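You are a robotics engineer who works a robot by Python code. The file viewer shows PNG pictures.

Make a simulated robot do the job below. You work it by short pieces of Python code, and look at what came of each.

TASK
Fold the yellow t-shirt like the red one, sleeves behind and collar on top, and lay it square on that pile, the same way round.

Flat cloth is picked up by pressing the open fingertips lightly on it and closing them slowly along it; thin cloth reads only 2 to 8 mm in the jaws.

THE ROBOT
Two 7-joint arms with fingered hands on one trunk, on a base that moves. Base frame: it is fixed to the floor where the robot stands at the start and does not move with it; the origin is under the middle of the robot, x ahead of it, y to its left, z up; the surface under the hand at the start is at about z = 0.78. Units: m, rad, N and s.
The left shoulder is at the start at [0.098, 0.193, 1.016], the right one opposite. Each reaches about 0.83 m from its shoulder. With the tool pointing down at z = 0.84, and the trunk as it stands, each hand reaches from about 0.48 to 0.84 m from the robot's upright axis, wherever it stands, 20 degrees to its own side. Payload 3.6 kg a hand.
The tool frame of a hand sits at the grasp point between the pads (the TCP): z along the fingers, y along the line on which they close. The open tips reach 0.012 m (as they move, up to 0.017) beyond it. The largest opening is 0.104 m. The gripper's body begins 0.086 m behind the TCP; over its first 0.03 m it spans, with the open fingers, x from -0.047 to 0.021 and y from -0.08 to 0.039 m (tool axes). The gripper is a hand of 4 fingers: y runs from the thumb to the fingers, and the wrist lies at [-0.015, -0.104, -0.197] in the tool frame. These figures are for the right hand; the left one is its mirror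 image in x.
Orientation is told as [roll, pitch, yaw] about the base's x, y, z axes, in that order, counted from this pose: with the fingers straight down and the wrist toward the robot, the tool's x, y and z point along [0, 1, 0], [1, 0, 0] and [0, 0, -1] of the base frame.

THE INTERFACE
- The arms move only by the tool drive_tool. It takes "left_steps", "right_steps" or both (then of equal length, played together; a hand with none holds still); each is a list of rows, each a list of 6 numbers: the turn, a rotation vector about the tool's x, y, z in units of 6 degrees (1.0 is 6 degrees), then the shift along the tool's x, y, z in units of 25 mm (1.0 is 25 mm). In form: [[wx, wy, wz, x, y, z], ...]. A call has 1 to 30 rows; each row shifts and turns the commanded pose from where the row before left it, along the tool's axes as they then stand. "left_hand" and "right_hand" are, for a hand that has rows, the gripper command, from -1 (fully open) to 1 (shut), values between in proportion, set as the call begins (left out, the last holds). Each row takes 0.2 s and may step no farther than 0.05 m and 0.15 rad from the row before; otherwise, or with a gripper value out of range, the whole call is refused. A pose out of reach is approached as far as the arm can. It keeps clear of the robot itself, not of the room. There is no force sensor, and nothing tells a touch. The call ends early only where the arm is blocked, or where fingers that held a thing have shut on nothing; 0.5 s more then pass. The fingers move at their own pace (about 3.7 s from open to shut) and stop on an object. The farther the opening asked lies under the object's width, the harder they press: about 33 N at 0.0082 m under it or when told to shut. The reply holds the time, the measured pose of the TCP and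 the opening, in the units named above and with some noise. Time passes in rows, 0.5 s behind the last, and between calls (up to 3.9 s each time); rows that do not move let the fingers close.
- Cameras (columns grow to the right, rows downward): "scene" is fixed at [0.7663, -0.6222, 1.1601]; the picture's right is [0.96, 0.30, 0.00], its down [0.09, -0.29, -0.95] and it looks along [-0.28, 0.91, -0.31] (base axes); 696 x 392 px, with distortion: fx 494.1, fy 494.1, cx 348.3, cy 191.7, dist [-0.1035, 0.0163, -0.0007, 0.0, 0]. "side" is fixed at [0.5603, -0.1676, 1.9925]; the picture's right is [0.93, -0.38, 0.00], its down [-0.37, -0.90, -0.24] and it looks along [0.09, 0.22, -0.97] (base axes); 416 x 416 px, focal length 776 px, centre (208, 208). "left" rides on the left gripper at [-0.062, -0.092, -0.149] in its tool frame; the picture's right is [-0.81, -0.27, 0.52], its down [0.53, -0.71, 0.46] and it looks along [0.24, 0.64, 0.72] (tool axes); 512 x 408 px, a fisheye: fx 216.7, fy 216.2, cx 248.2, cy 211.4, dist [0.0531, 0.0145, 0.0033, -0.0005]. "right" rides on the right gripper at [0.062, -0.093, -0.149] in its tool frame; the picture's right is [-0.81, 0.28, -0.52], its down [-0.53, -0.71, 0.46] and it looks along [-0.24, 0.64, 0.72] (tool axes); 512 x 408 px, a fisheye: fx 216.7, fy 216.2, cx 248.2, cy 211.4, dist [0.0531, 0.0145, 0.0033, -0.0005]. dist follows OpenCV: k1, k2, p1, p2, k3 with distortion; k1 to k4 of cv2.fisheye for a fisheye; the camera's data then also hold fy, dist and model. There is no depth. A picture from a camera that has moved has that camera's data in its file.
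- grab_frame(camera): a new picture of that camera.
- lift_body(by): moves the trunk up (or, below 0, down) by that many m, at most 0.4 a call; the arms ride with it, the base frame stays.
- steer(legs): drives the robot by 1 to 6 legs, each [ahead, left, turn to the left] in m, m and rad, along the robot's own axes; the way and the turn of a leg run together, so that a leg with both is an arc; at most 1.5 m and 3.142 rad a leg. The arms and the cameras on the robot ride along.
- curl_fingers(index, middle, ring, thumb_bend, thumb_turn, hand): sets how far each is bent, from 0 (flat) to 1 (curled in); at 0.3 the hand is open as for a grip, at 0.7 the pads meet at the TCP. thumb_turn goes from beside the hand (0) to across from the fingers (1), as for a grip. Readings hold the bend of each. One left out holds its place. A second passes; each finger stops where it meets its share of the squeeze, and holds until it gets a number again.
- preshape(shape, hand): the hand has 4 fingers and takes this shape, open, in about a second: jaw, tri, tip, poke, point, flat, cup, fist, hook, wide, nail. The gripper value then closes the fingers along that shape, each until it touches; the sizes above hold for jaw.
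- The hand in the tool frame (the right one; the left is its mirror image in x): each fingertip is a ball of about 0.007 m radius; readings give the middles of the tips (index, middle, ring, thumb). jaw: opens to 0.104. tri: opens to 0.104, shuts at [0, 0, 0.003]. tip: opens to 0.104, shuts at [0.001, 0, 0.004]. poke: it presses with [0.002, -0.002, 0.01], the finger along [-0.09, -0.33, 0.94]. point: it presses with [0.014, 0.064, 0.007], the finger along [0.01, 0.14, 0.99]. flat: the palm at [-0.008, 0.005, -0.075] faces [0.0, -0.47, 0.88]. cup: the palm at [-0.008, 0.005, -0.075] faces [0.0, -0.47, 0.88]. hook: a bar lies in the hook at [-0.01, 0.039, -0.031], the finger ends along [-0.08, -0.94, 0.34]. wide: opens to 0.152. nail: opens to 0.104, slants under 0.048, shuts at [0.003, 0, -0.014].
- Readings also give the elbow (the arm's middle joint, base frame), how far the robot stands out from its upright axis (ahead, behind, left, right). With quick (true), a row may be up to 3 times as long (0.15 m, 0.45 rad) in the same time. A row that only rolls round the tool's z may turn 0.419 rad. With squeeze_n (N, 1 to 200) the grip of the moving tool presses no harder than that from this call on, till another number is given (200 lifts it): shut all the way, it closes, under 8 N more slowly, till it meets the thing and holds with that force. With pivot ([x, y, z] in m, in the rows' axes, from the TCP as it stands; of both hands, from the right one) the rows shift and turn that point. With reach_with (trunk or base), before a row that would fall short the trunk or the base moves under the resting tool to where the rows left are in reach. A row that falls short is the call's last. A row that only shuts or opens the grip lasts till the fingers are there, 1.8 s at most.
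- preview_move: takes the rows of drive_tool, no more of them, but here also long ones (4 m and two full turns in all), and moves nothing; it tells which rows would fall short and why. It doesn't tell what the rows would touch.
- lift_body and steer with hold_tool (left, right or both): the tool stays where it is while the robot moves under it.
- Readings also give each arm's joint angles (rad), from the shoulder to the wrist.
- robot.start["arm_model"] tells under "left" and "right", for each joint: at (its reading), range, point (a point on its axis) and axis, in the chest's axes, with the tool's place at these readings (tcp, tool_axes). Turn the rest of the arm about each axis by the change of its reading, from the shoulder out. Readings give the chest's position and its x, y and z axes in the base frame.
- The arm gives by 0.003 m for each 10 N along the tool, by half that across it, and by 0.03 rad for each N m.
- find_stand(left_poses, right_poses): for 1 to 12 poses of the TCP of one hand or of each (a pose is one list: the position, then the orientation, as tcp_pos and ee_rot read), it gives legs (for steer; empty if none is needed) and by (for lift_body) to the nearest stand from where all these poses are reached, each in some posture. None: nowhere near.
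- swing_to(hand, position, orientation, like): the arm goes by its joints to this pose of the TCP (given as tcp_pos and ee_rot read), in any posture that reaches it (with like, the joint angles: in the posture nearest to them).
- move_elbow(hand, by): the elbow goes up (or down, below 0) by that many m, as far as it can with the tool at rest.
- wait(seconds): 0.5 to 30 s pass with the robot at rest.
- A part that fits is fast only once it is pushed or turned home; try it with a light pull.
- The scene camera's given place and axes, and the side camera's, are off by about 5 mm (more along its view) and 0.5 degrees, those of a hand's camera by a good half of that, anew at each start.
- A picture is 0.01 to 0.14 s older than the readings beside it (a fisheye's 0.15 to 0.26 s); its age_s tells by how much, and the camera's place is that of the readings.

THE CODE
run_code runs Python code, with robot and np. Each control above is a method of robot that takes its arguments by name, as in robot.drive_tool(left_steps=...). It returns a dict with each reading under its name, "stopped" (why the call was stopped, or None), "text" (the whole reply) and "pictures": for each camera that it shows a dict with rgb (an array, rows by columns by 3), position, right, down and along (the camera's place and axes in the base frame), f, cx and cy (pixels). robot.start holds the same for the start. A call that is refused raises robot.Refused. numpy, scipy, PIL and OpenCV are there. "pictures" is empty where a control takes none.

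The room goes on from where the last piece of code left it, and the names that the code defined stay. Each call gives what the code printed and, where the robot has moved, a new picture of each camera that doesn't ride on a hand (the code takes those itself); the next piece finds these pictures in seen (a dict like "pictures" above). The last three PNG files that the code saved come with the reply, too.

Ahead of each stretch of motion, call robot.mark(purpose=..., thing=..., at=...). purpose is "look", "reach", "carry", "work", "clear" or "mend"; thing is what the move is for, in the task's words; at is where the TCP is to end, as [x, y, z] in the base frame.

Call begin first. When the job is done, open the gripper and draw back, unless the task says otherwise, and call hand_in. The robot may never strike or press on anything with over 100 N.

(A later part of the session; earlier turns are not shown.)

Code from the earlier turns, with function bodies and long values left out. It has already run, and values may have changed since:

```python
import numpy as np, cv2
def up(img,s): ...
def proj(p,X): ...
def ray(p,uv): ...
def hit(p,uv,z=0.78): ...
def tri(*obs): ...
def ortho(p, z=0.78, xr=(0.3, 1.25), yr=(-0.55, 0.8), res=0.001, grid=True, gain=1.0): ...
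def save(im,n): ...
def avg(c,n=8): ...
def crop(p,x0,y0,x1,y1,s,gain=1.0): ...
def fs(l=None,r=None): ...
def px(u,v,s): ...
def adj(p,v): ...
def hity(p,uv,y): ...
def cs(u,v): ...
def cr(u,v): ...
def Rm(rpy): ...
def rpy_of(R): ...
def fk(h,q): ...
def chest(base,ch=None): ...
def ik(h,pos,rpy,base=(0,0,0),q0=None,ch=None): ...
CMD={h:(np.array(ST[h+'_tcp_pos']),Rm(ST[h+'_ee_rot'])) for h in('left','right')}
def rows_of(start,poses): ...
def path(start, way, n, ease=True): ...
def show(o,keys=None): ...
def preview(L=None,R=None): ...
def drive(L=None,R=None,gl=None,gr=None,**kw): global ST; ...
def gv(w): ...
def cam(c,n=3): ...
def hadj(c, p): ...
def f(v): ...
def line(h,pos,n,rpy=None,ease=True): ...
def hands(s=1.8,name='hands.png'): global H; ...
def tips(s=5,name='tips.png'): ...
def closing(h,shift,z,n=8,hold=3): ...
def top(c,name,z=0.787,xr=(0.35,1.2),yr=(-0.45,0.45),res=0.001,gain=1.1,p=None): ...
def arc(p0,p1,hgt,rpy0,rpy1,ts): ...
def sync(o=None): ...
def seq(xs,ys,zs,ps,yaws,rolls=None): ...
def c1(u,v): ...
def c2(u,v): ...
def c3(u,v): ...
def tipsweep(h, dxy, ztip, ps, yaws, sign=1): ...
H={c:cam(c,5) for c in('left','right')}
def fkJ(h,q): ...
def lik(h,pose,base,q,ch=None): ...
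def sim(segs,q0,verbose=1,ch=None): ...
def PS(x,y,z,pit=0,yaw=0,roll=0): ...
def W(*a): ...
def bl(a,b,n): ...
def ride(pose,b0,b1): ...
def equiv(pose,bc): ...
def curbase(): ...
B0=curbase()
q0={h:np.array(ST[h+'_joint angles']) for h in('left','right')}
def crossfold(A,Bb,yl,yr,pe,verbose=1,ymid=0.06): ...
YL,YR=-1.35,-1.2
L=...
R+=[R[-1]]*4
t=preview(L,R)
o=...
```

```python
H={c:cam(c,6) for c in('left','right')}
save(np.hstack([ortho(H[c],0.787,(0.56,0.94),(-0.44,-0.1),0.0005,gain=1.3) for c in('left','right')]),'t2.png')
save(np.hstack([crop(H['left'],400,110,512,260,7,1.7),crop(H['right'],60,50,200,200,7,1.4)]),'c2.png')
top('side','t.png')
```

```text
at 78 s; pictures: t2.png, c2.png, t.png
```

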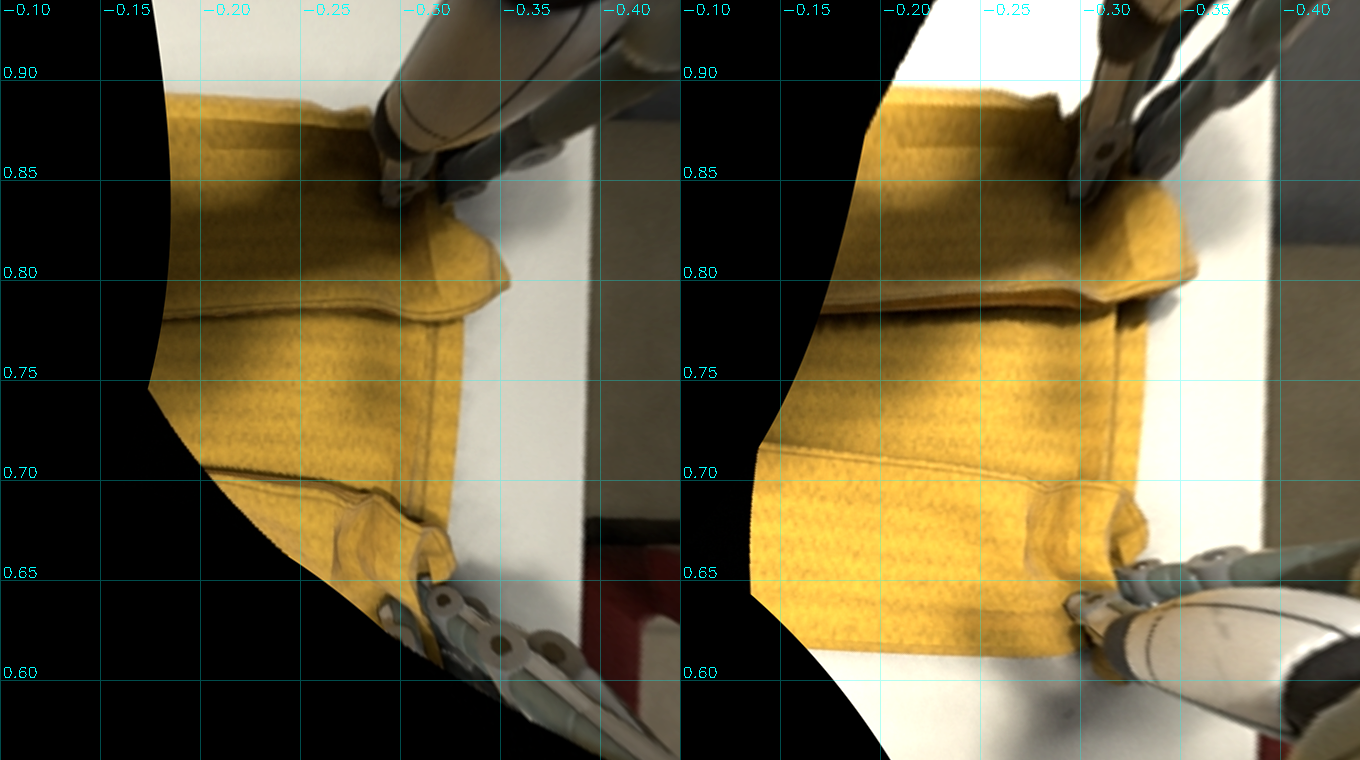

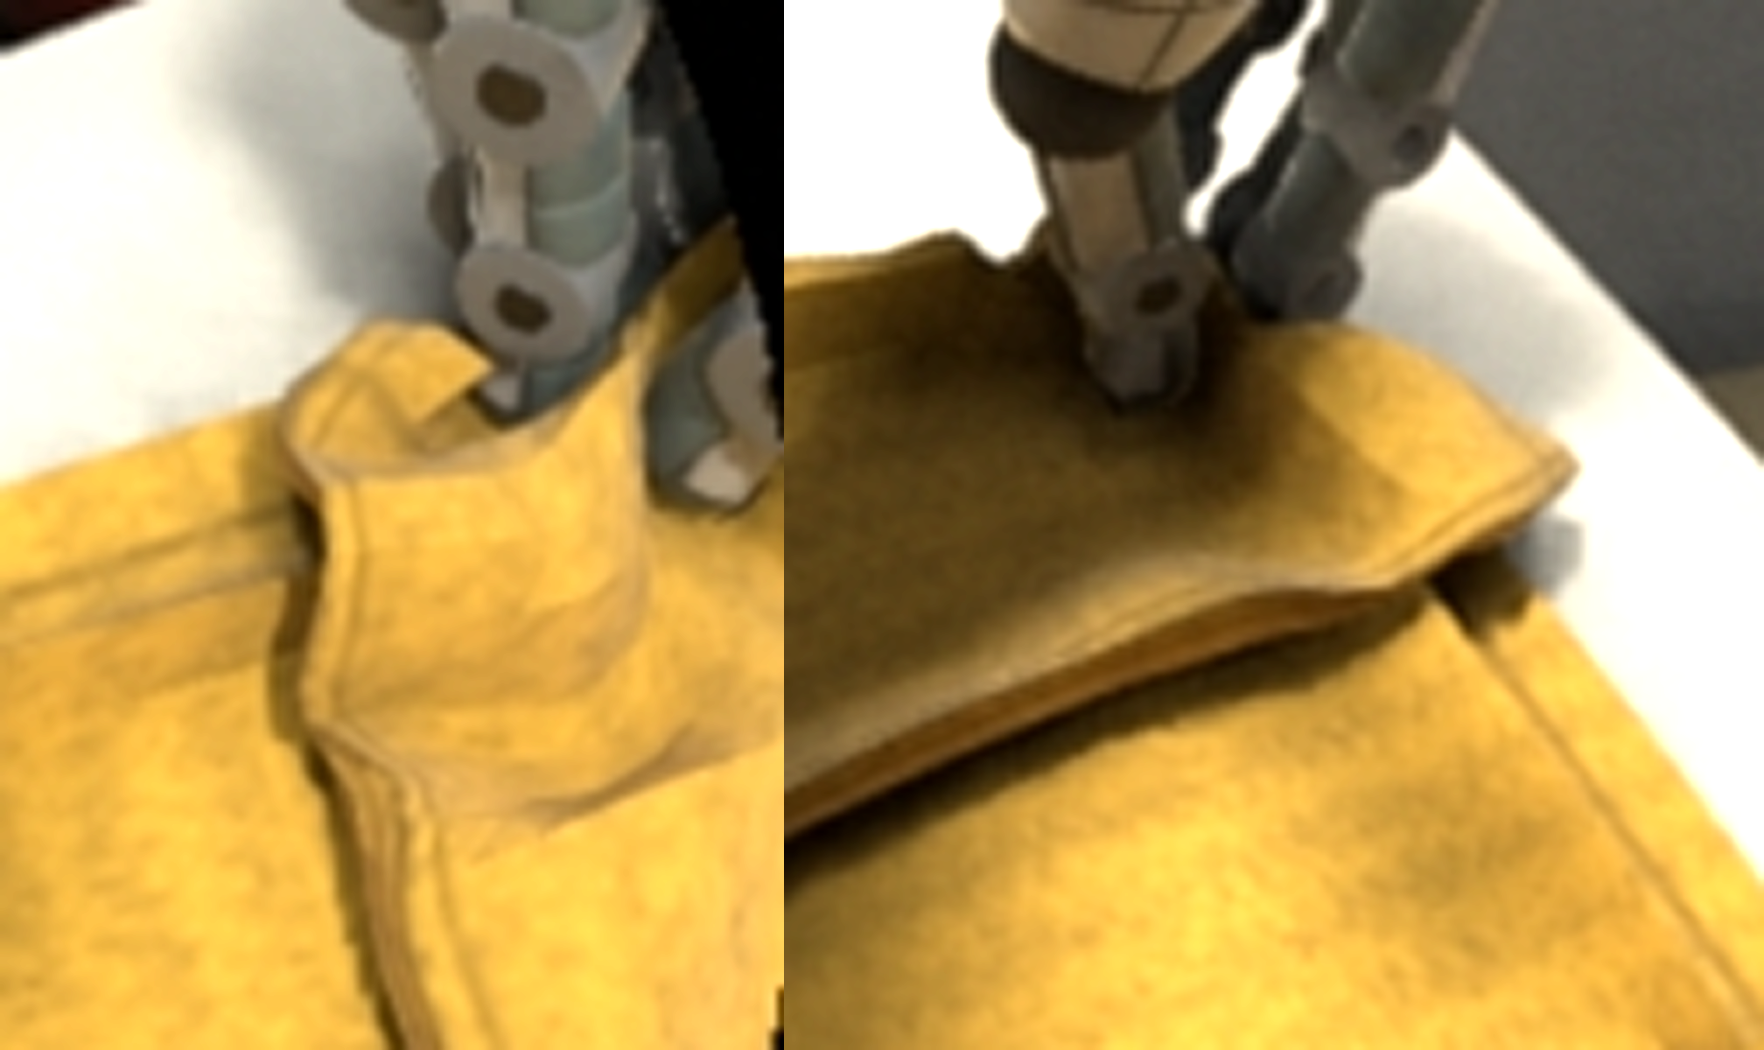

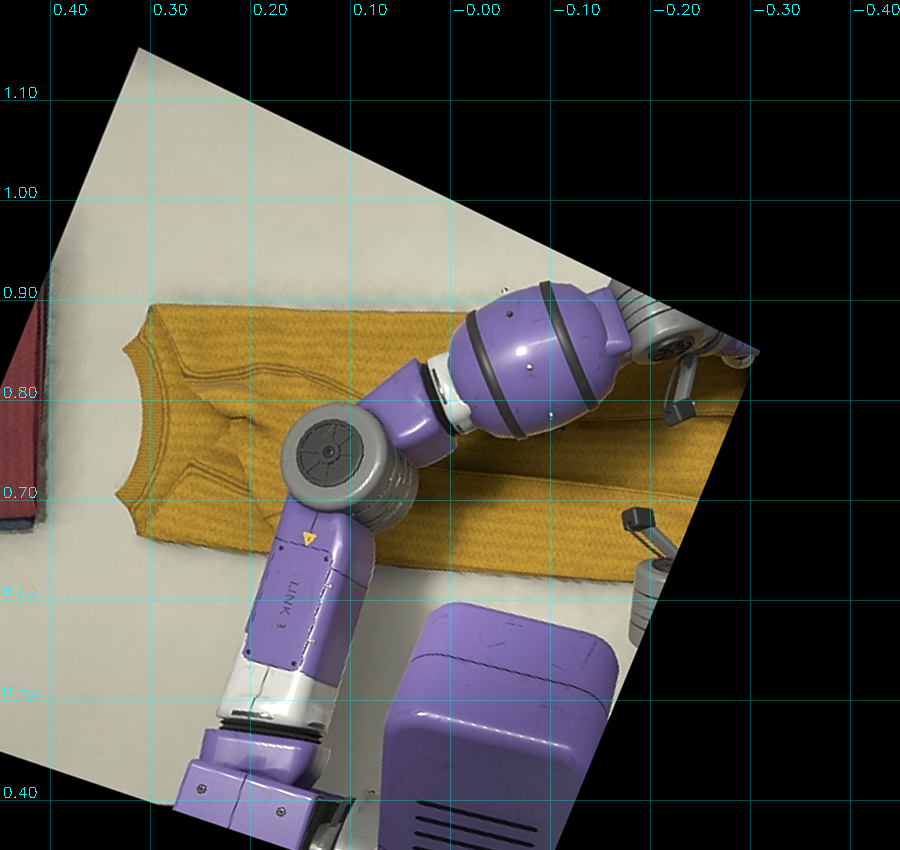

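```python
xl,xr=CMD['left'][0][0],CMD['right'][0][0]
L=path(CMD['left'],W((xl+.001,-0.283,0.87,0.08,YL),(xl+.003,-0.232,0.945,0.17,YL),(xl+.006,-0.16,0.995,0.22,YL)),14)
R=path(CMD['right'],W((xr+.001,-0.283,0.87,0.15,YR),(xr+.003,-0.232,0.945,0.3,YR),(xr+.006,-0.16,0.995,0.35,YR)),14)
t=preview(L,R); print(t)
if 'every row' in t:
    robot.mark(purpose='work',thing='fold the hem of the yellow t-shirt up to its collar',at=[0.865,0.228,0.83])
    o=drive(L,R); show(o); print(o['right_joint angles'])
    hands()
```

```text
every row is in reach
left fingertips at the last pose, as now bent (base frame): [[0.841, -0.165, 0.989], [0.858, -0.162, 0.989], [0.875, -0.155, 0.994], [0.845, -0.149, 0.994]]
right fingertips at the last pose, as now bent (base frame): [[0.654, -0.162, 0.988], [0.641, -0.166, 0.989], [0.62, -0.171, 0.993], [0.644, -0.15, 0.994]]
stopped : None
clock : 80.9
left_tcp_pos : [0.8473, -0.1607, 0.9951]
left_ee_rot : [-0.003, 0.218, -1.349]
left_grip_width : 0.0
left_fingertips : [[-0.0075, 0.004, 0.0039], [0.0097, 0.0049, 0.0048], [0.0283, 0.0007, 0.0002], [0.0001, -0.0125, 0.0027]]
left_elbow : [0.708, 0.119, 1.084]
right_tcp_pos : [0.6463, -0.161, 0.9947]
right_ee_rot : [0.002, 0.346, -1.201]
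right_grip_width : 0.0
right_fingertips : [[0.0066, 0.0051, 0.0054], [-0.0069, 0.0047, 0.0047], [-0.0278, 0.0015, 0.0006], [0.0023, -0.0105, 0.0039]]
right_elbow : [0.502, -0.4, 1.188]
robot x, y, heading : [0.2597, -0.0293, -0.285]
chest position : [0.3327, -0.0526, 1.0274]
[2.836, 0.394, -1.574, 1.899, -1.157, 1.831, -0.742]
at 82 s; pictures: scene, side, hands.png
```

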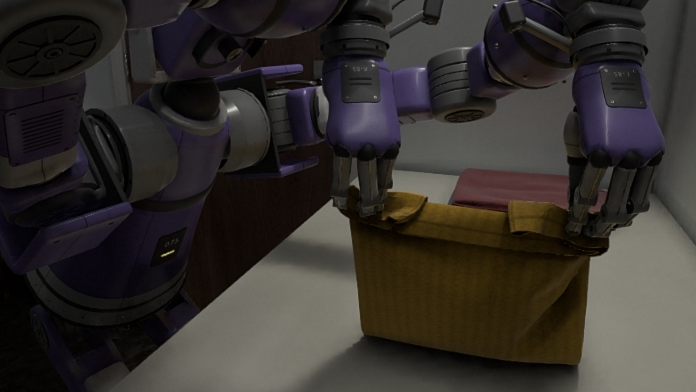

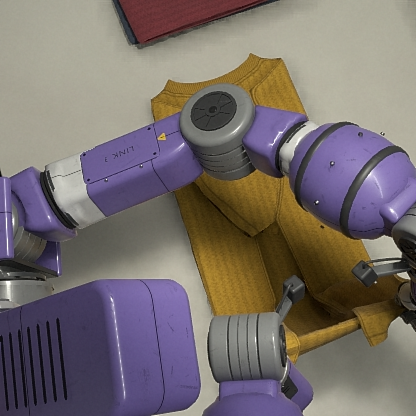

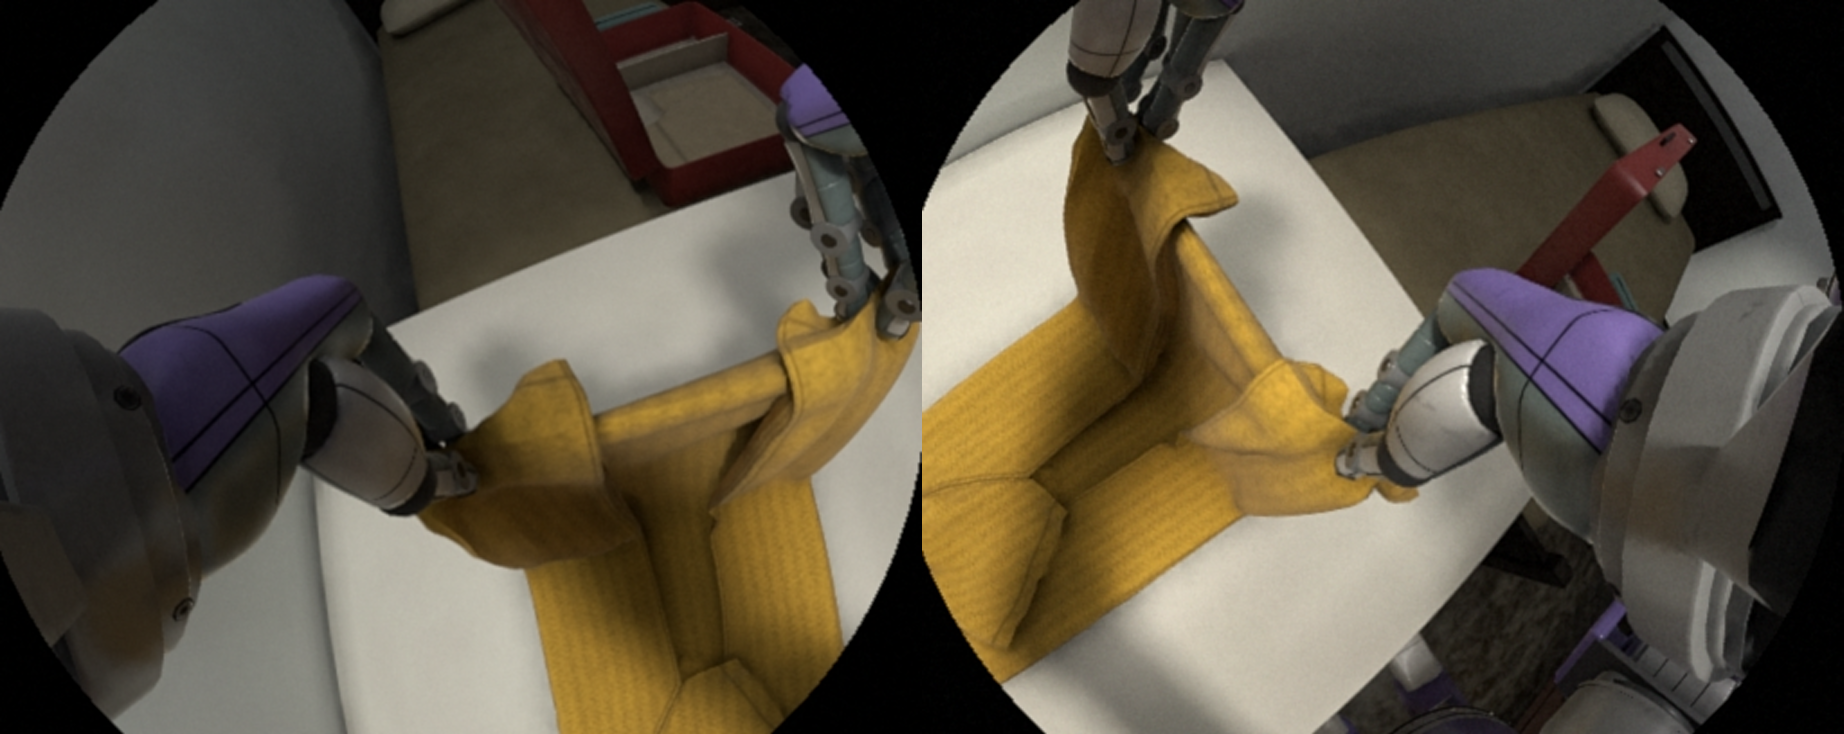

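```python
o=robot.steer(legs=[[-0.058,0.225,0]]); ST=o; print(o['text']); sync()
hands(); top('side','t.png')
```

```text
clock: 84.2
left_tcp_pos: [0.8545, 0.0676, 0.9945]
left_ee_rot: [-0.003, 0.218, -1.347]
left_grip_width: 0.0
left_shape: jaw
left_bend: [0.69, 0.7, 0.71, 0.68, 1.0]
left_fingertips: [[-0.0075, 0.004, 0.0039], [0.0097, 0.0049, 0.0048], [0.0283, 0.0007, 0.0002], [0.0001, -0.0125, 0.0027]]
left_joint angles: [2.412, 0.34, -1.216, 1.133, 1.665, -1.609, -0.213]
left_elbow: [0.715, 0.348, 1.083]
right_tcp_pos: [0.6534, 0.0673, 0.9945]
right_ee_rot: [0.002, 0.347, -1.199]
right_grip_width: 0.0
right_shape: jaw
right_bend: [0.67, 0.7, 0.71, 0.7, 1.0]
right_fingertips: [[0.0066, 0.0051, 0.0054], [-0.0069, 0.0047, 0.0047], [-0.0278, 0.0015, 0.0006], [0.0023, -0.0105, 0.0039]]
right_joint angles: [2.836, 0.394, -1.574, 1.899, -1.157, 1.831, -0.74]
right_elbow: [0.509, -0.172, 1.188]
trunk travel left (down, up): [-0.243, 0.293]
robot x, y, heading: [0.2649, 0.1997, -0.282]
stands out: [0.67, 0.29, 0.35, 0.34]
chest position: [0.3398, 0.1748, 1.0274]
chest axes: [[0.7653, -0.223, -0.6038], [0.2801, 0.96, 0.0004], [0.5796, -0.1695, 0.7971]]
at 84 s; pictures: scene, side, hands.png, t.png
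```

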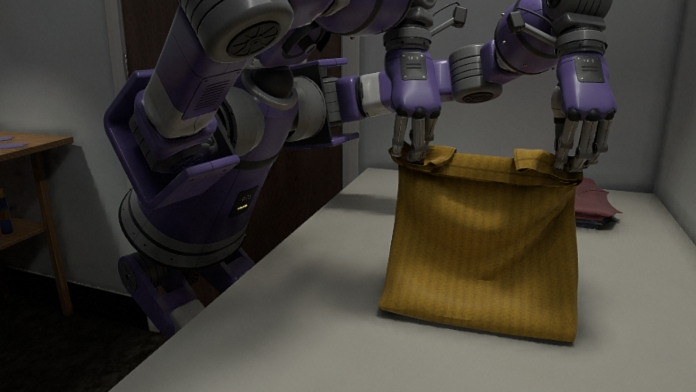

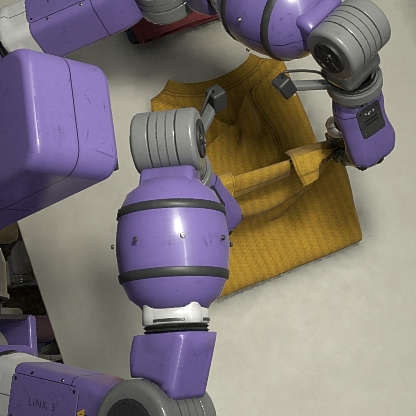

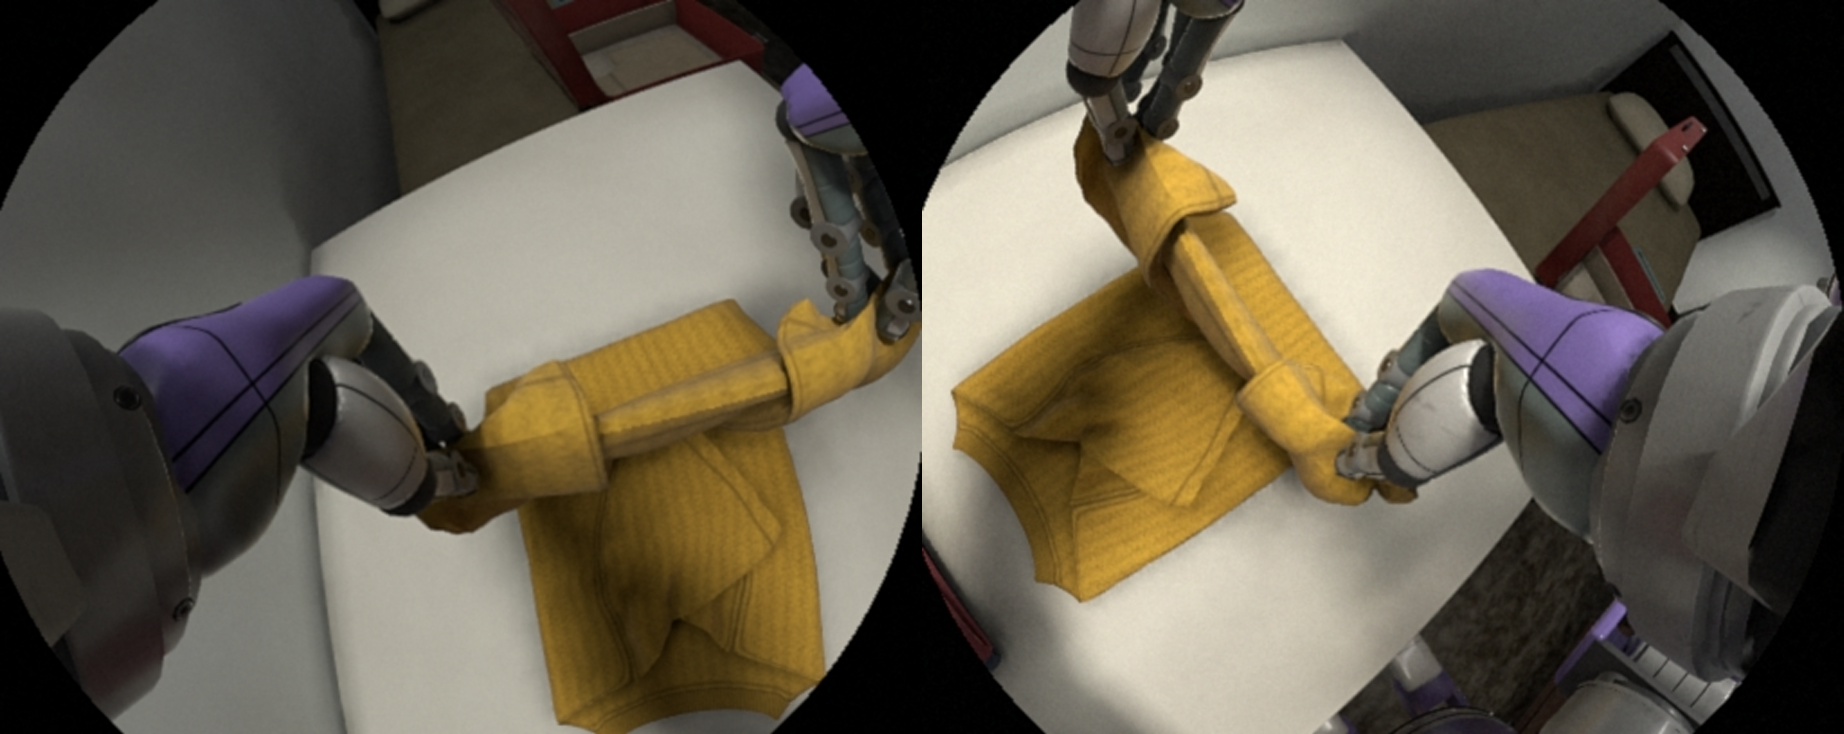

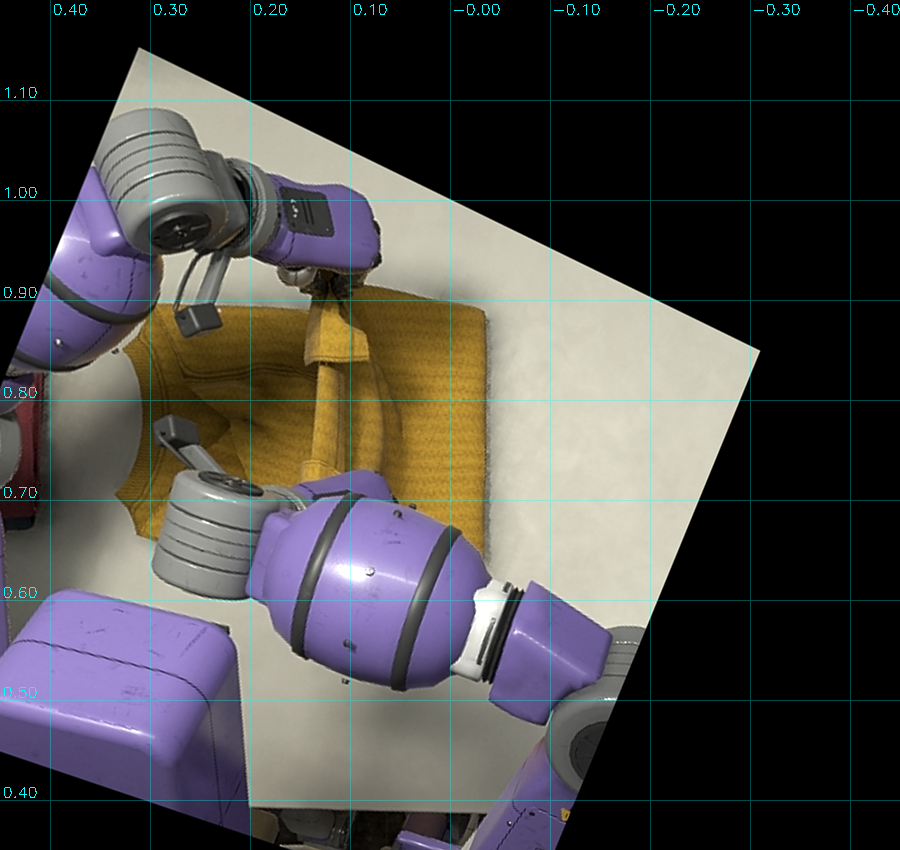

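```python
xl,xr=CMD['left'][0][0],CMD['right'][0][0]
L=path(CMD['left'],W((xl+.004,0.14,0.945,0.17,YL-.02),(xl+.007,0.195,0.882,0.12,YL-.03),(xl+.009,0.22,0.832,0.1,YL-.03)),14)
R=path(CMD['right'],W((xr+.004,0.143,0.945,0.28,YR-.02),(xr+.007,0.199,0.882,0.22,YR-.03),(xr+.009,0.225,0.832,0.18,YR-.03)),14)
t=preview(L,R); print(t)
if 'every row' in t:
    o=drive(L,R); show(o); print(o['right_joint angles'])
    hands(); top('side','t.png'); Sc=cam('scene',4); save(crop(Sc,340,180,620,372,5,2.0),'c1.png')
```

```text
every row is in reach
left fingertips at the last pose, as now bent (base frame): [[0.857, 0.216, 0.828], [0.874, 0.218, 0.827], [0.891, 0.225, 0.831], [0.861, 0.232, 0.83]]
right fingertips at the last pose, as now bent (base frame): [[0.671, 0.224, 0.827], [0.657, 0.219, 0.828], [0.636, 0.215, 0.831], [0.661, 0.237, 0.83]]
stopped : None
clock : 87.6
left_tcp_pos : [0.8634, 0.2214, 0.8323]
left_ee_rot : [0.0, 0.099, -1.382]
left_grip_width : 0.0
left_fingertips : [[-0.0071, 0.0033, 0.0033], [0.0112, 0.0056, 0.0046], [0.0283, 0.0007, 0.0002], [0.0001, -0.0125, 0.0027]]
left_elbow : [0.674, 0.519, 0.978]
right_tcp_pos : [0.6626, 0.2256, 0.832]
right_ee_rot : [-0.004, 0.182, -1.232]
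right_grip_width : 0.0
right_fingertips : [[0.0074, 0.0067, 0.0049], [-0.0069, 0.0047, 0.0047], [-0.0278, 0.0015, 0.0006], [0.0017, -0.01, 0.0037]]
right_elbow : [0.604, 0.0, 1.096]
robot x, y, heading : [0.2649, 0.2, -0.282]
chest position : [0.3395, 0.1756, 1.0275]
[2.503, -0.225, -1.684, 1.689, -1.456, 1.81, -0.325]
at 88 s; pictures: scene, side, hands.png, t.png, c1.png
```

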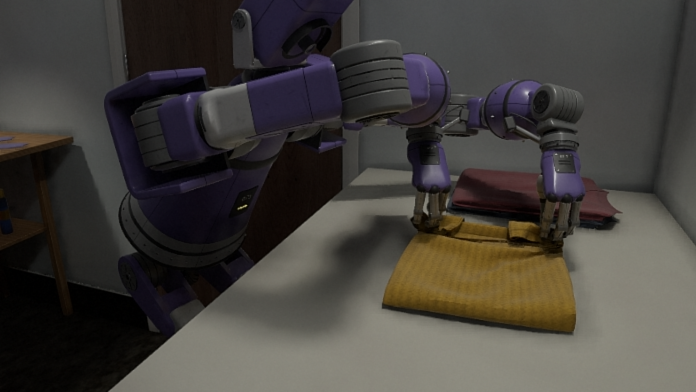

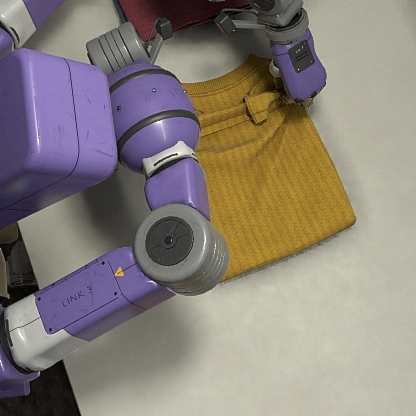

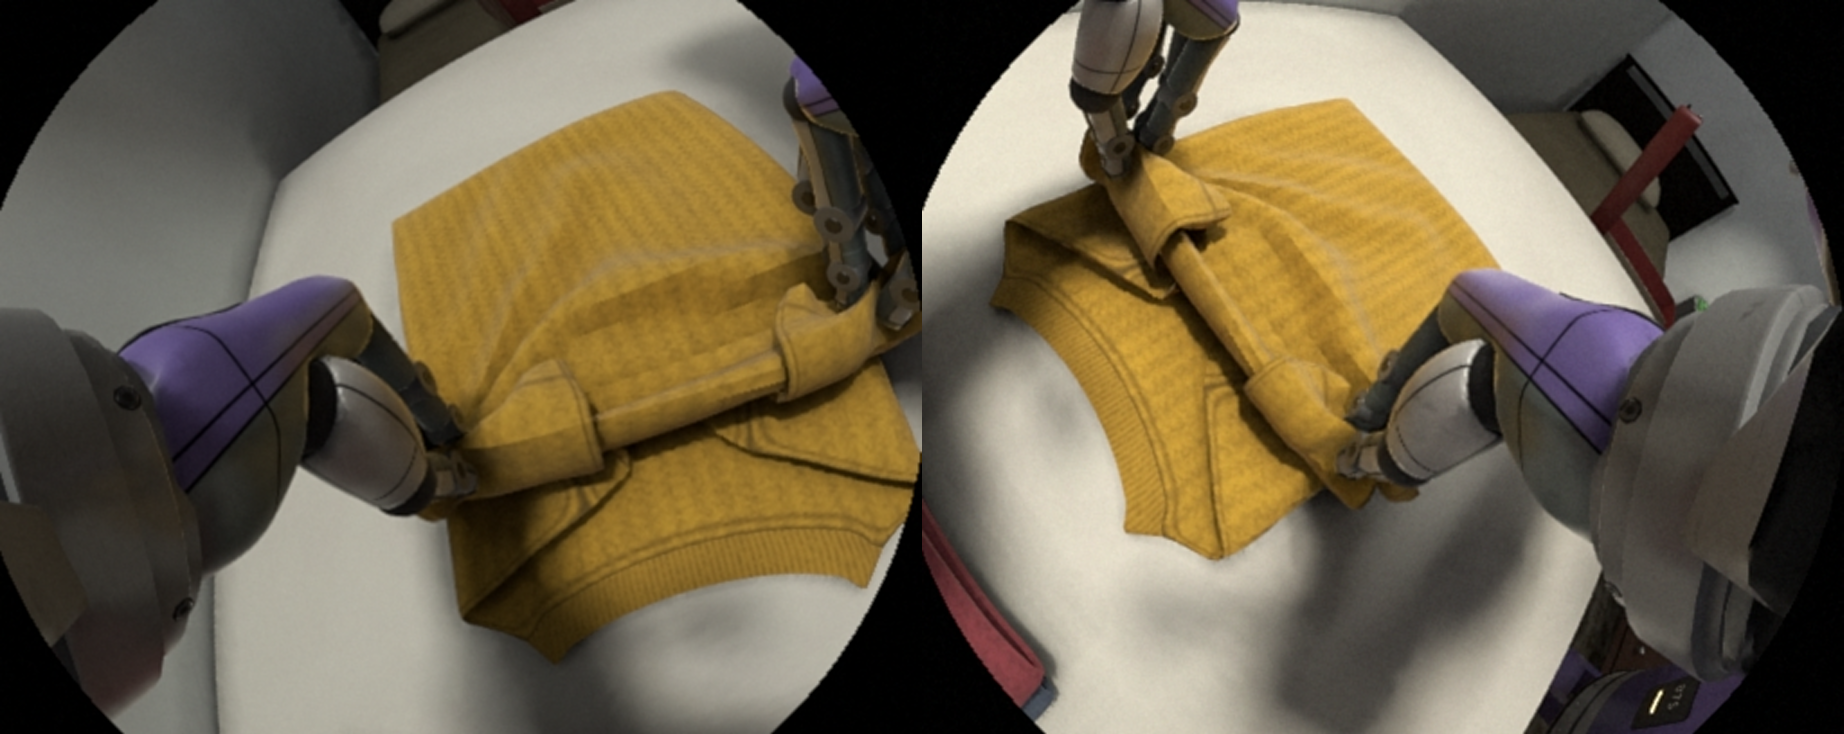

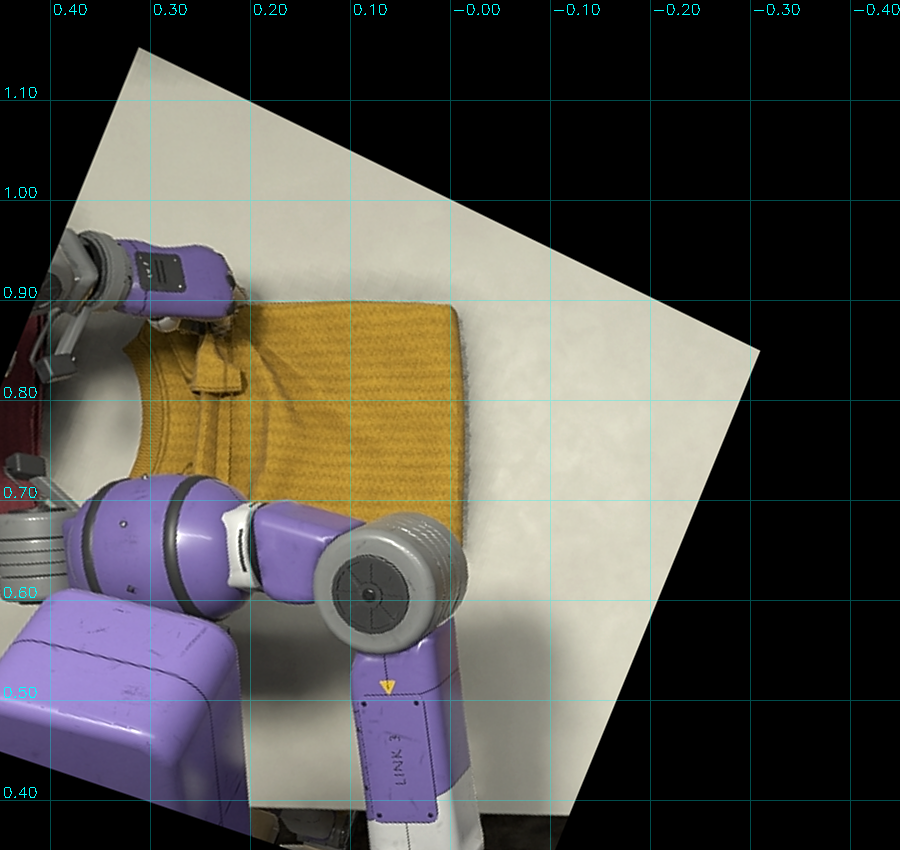

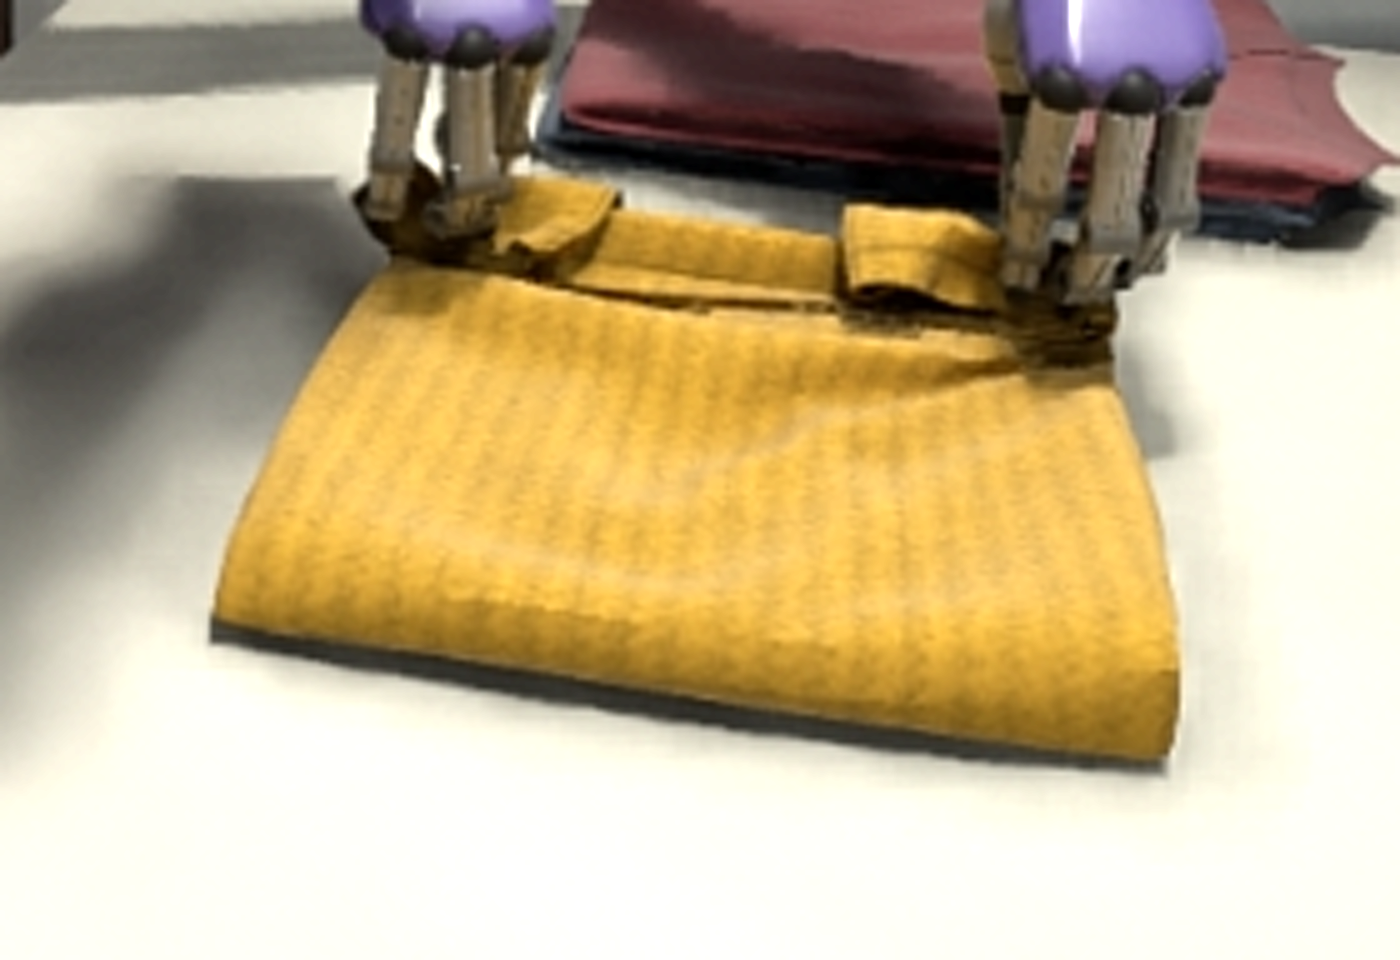

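```python
s=np.array([0,0,0.003,0.009,0.018,0.029,0.041,0.053,0.065,0.076,0.084,0.088])
zt=[0.823,0.819,0.816,0.814,0.813,0.812,0.811,0.811,0.811,0.813,0.823,0.84]
L=tipsweep('left',np.outer(s,[0.02,1]),zt,np.linspace(0.12,0.45,12),np.full(12,YL-.03))
R=tipsweep('right',np.outer(s,[0.05,1]),zt,np.linspace(0.22,0.62,12),np.full(12,YR-.03))
t=preview(L,R); print(t)
q0={h:np.array(ST[h+'_joint angles']) for h in('left','right')}
sim([('sweep',L,R,curbase())],q0)
if 'every row' in t:
    robot.mark(purpose='clear',thing='hem of the yellow t-shirt',at=[float(x) for x in L[-1][0]])
    o=drive(L,R,gv(0.045),gv(0.045)); show(o); print(o['right_joint angles'])
    hands(); top('side','t.png'); Sc=cam('scene',4); save(crop(Sc,340,180,620,372,5,2.0),'c1.png')
```

```text
every row is in reach
left fingertips at the last pose, as now bent (base frame): [[0.855, 0.326, 0.851], [0.873, 0.328, 0.849], [0.889, 0.333, 0.855], [0.859, 0.34, 0.859]]
right fingertips at the last pose, as now bent (base frame): [[0.669, 0.33, 0.852], [0.655, 0.326, 0.854], [0.635, 0.32, 0.858], [0.659, 0.34, 0.862]]
sweep {'eL': 0.0, 'eR': 0.0, 'gap': 0.004, 'ymax': 0.595, 'zmin': 0.918} EL [0.67 0.53 1.01] ER [0.61 0.01 1.07] 
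    qL [ 2.13  0.96 -1.25  1.55  1.61 -1.65 -0.51] qR [ 2.39 -0.27 -1.51  1.51 -1.42  1.62 -0.41]
stopped : None
clock : 90.7
left_tcp_pos : [0.8611, 0.3282, 0.8559]
left_ee_rot : [0.002, 0.449, -1.381]
left_grip_width : 0.0464
left_fingertips : [[-0.006, 0.0299, 0.0038], [0.0104, 0.0295, 0.0043], [0.0274, 0.0301, -0.0002], [0.0006, -0.0306, 0.0028]]
left_elbow : [0.669, 0.531, 1.007]
right_tcp_pos : [0.6611, 0.3308, 0.8599]
right_ee_rot : [0.003, 0.618, -1.23]
right_grip_width : 0.046
right_fingertips : [[0.0057, 0.0288, 0.0034], [-0.0107, 0.0286, 0.0038], [-0.0276, 0.0296, -0.0002], [-0.0001, -0.0312, 0.003]]
right_elbow : [0.607, 0.013, 1.075]
robot x, y, heading : [0.2649, 0.2, -0.282]
chest position : [0.3397, 0.1756, 1.027]
[2.423, -0.271, -1.527, 1.51, -1.388, 1.595, -0.41]
at 92 s; pictures: scene, side, hands.png, t.png, c1.png
```

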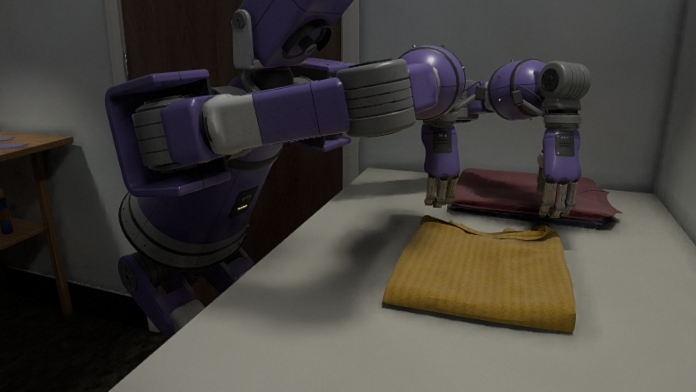

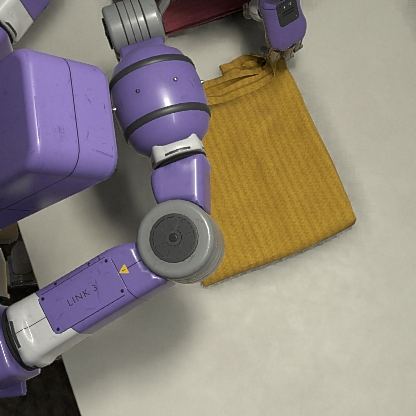

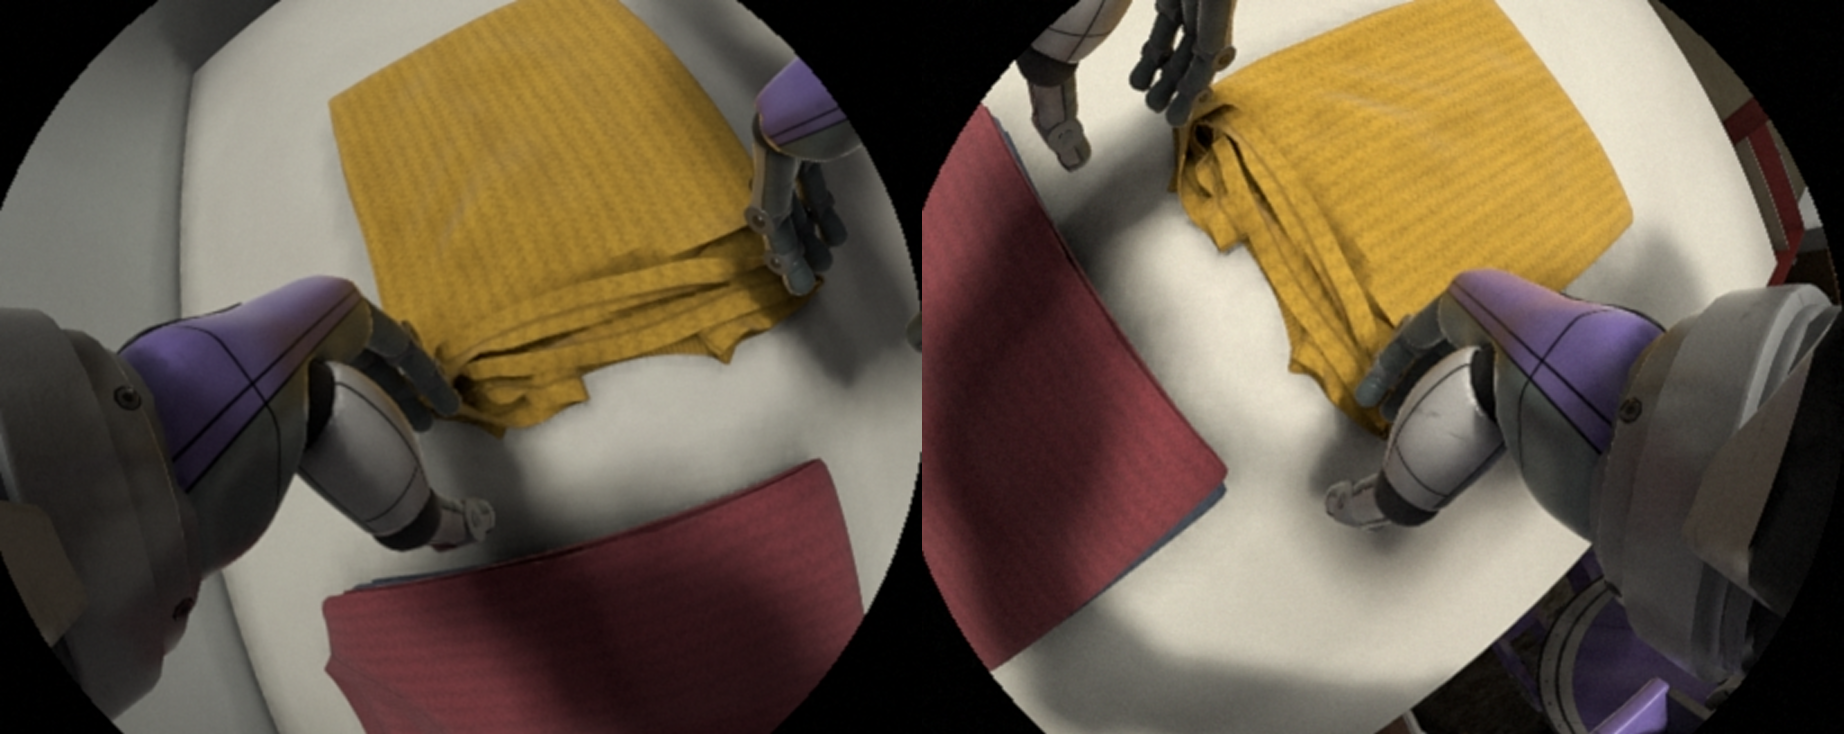

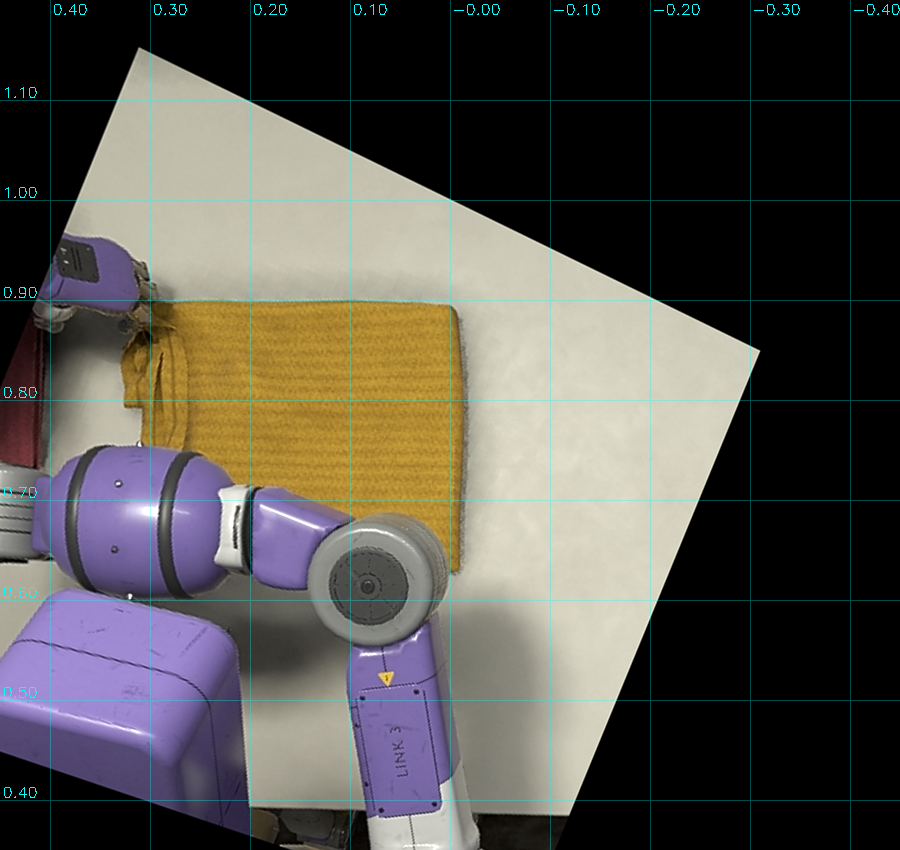

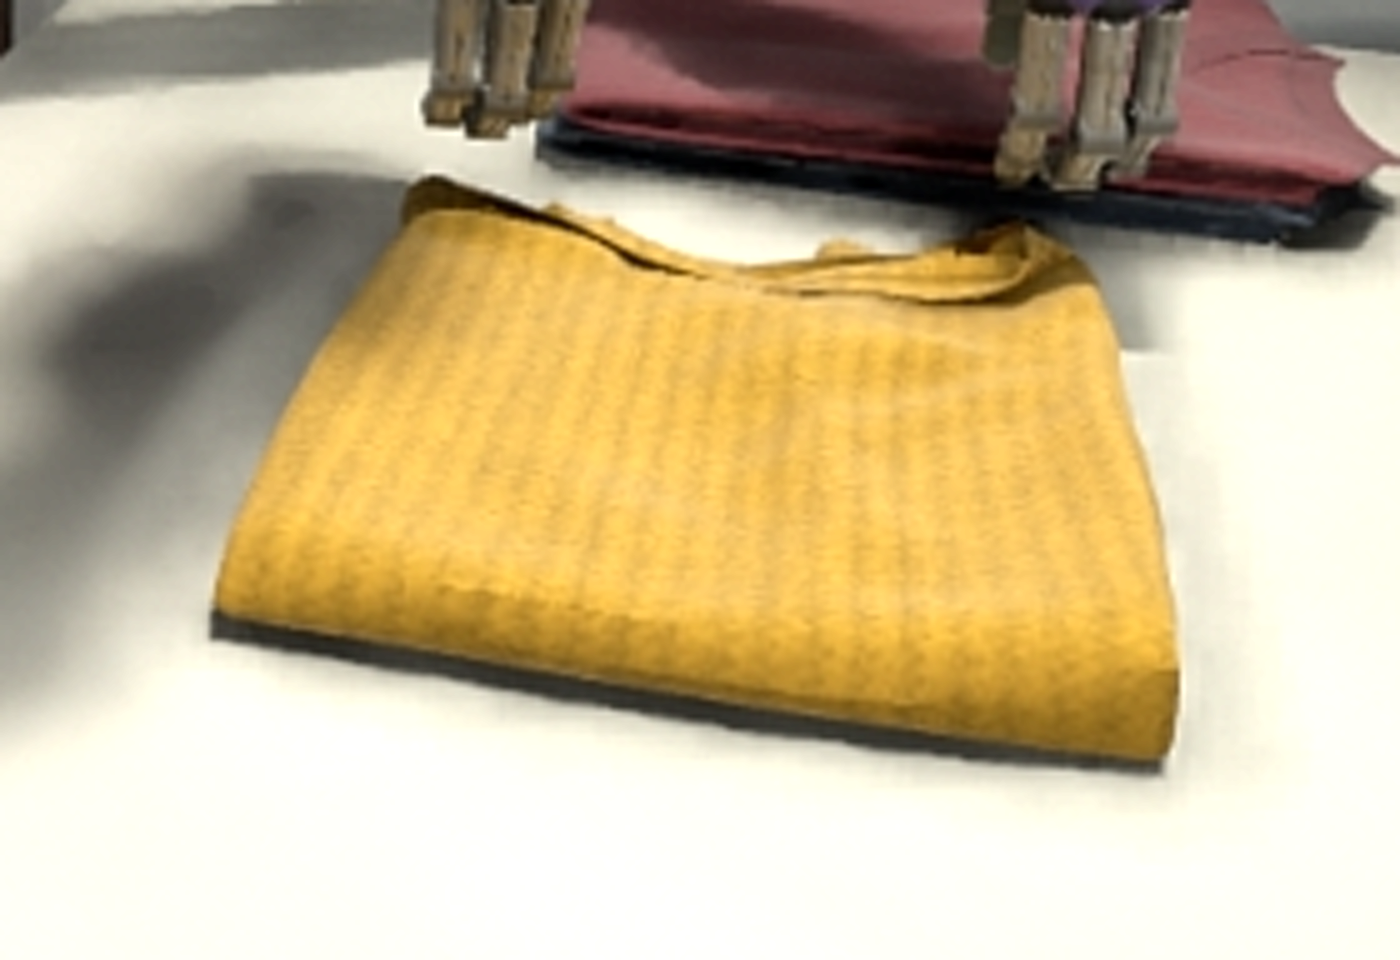

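```python
H={c:cam(c,6) for c in('left','right')}
save(np.hstack([ortho(H[c],0.805,(0.58,0.95),(-0.05,0.38),0.0005,gain=1.25) for c in('left','right')]),'t2.png')
save(crop(H['left'],220,110,470,260,7,1.5),'c2.png')
save(np.hstack([ortho(H[c],0.815,(0.6,1.1),(0.3,0.75),0.0006,gain=1.4) for c in('left','right')]),'t3.png')
```

```text
at 92 s; pictures: t2.png, c2.png, t3.png
```

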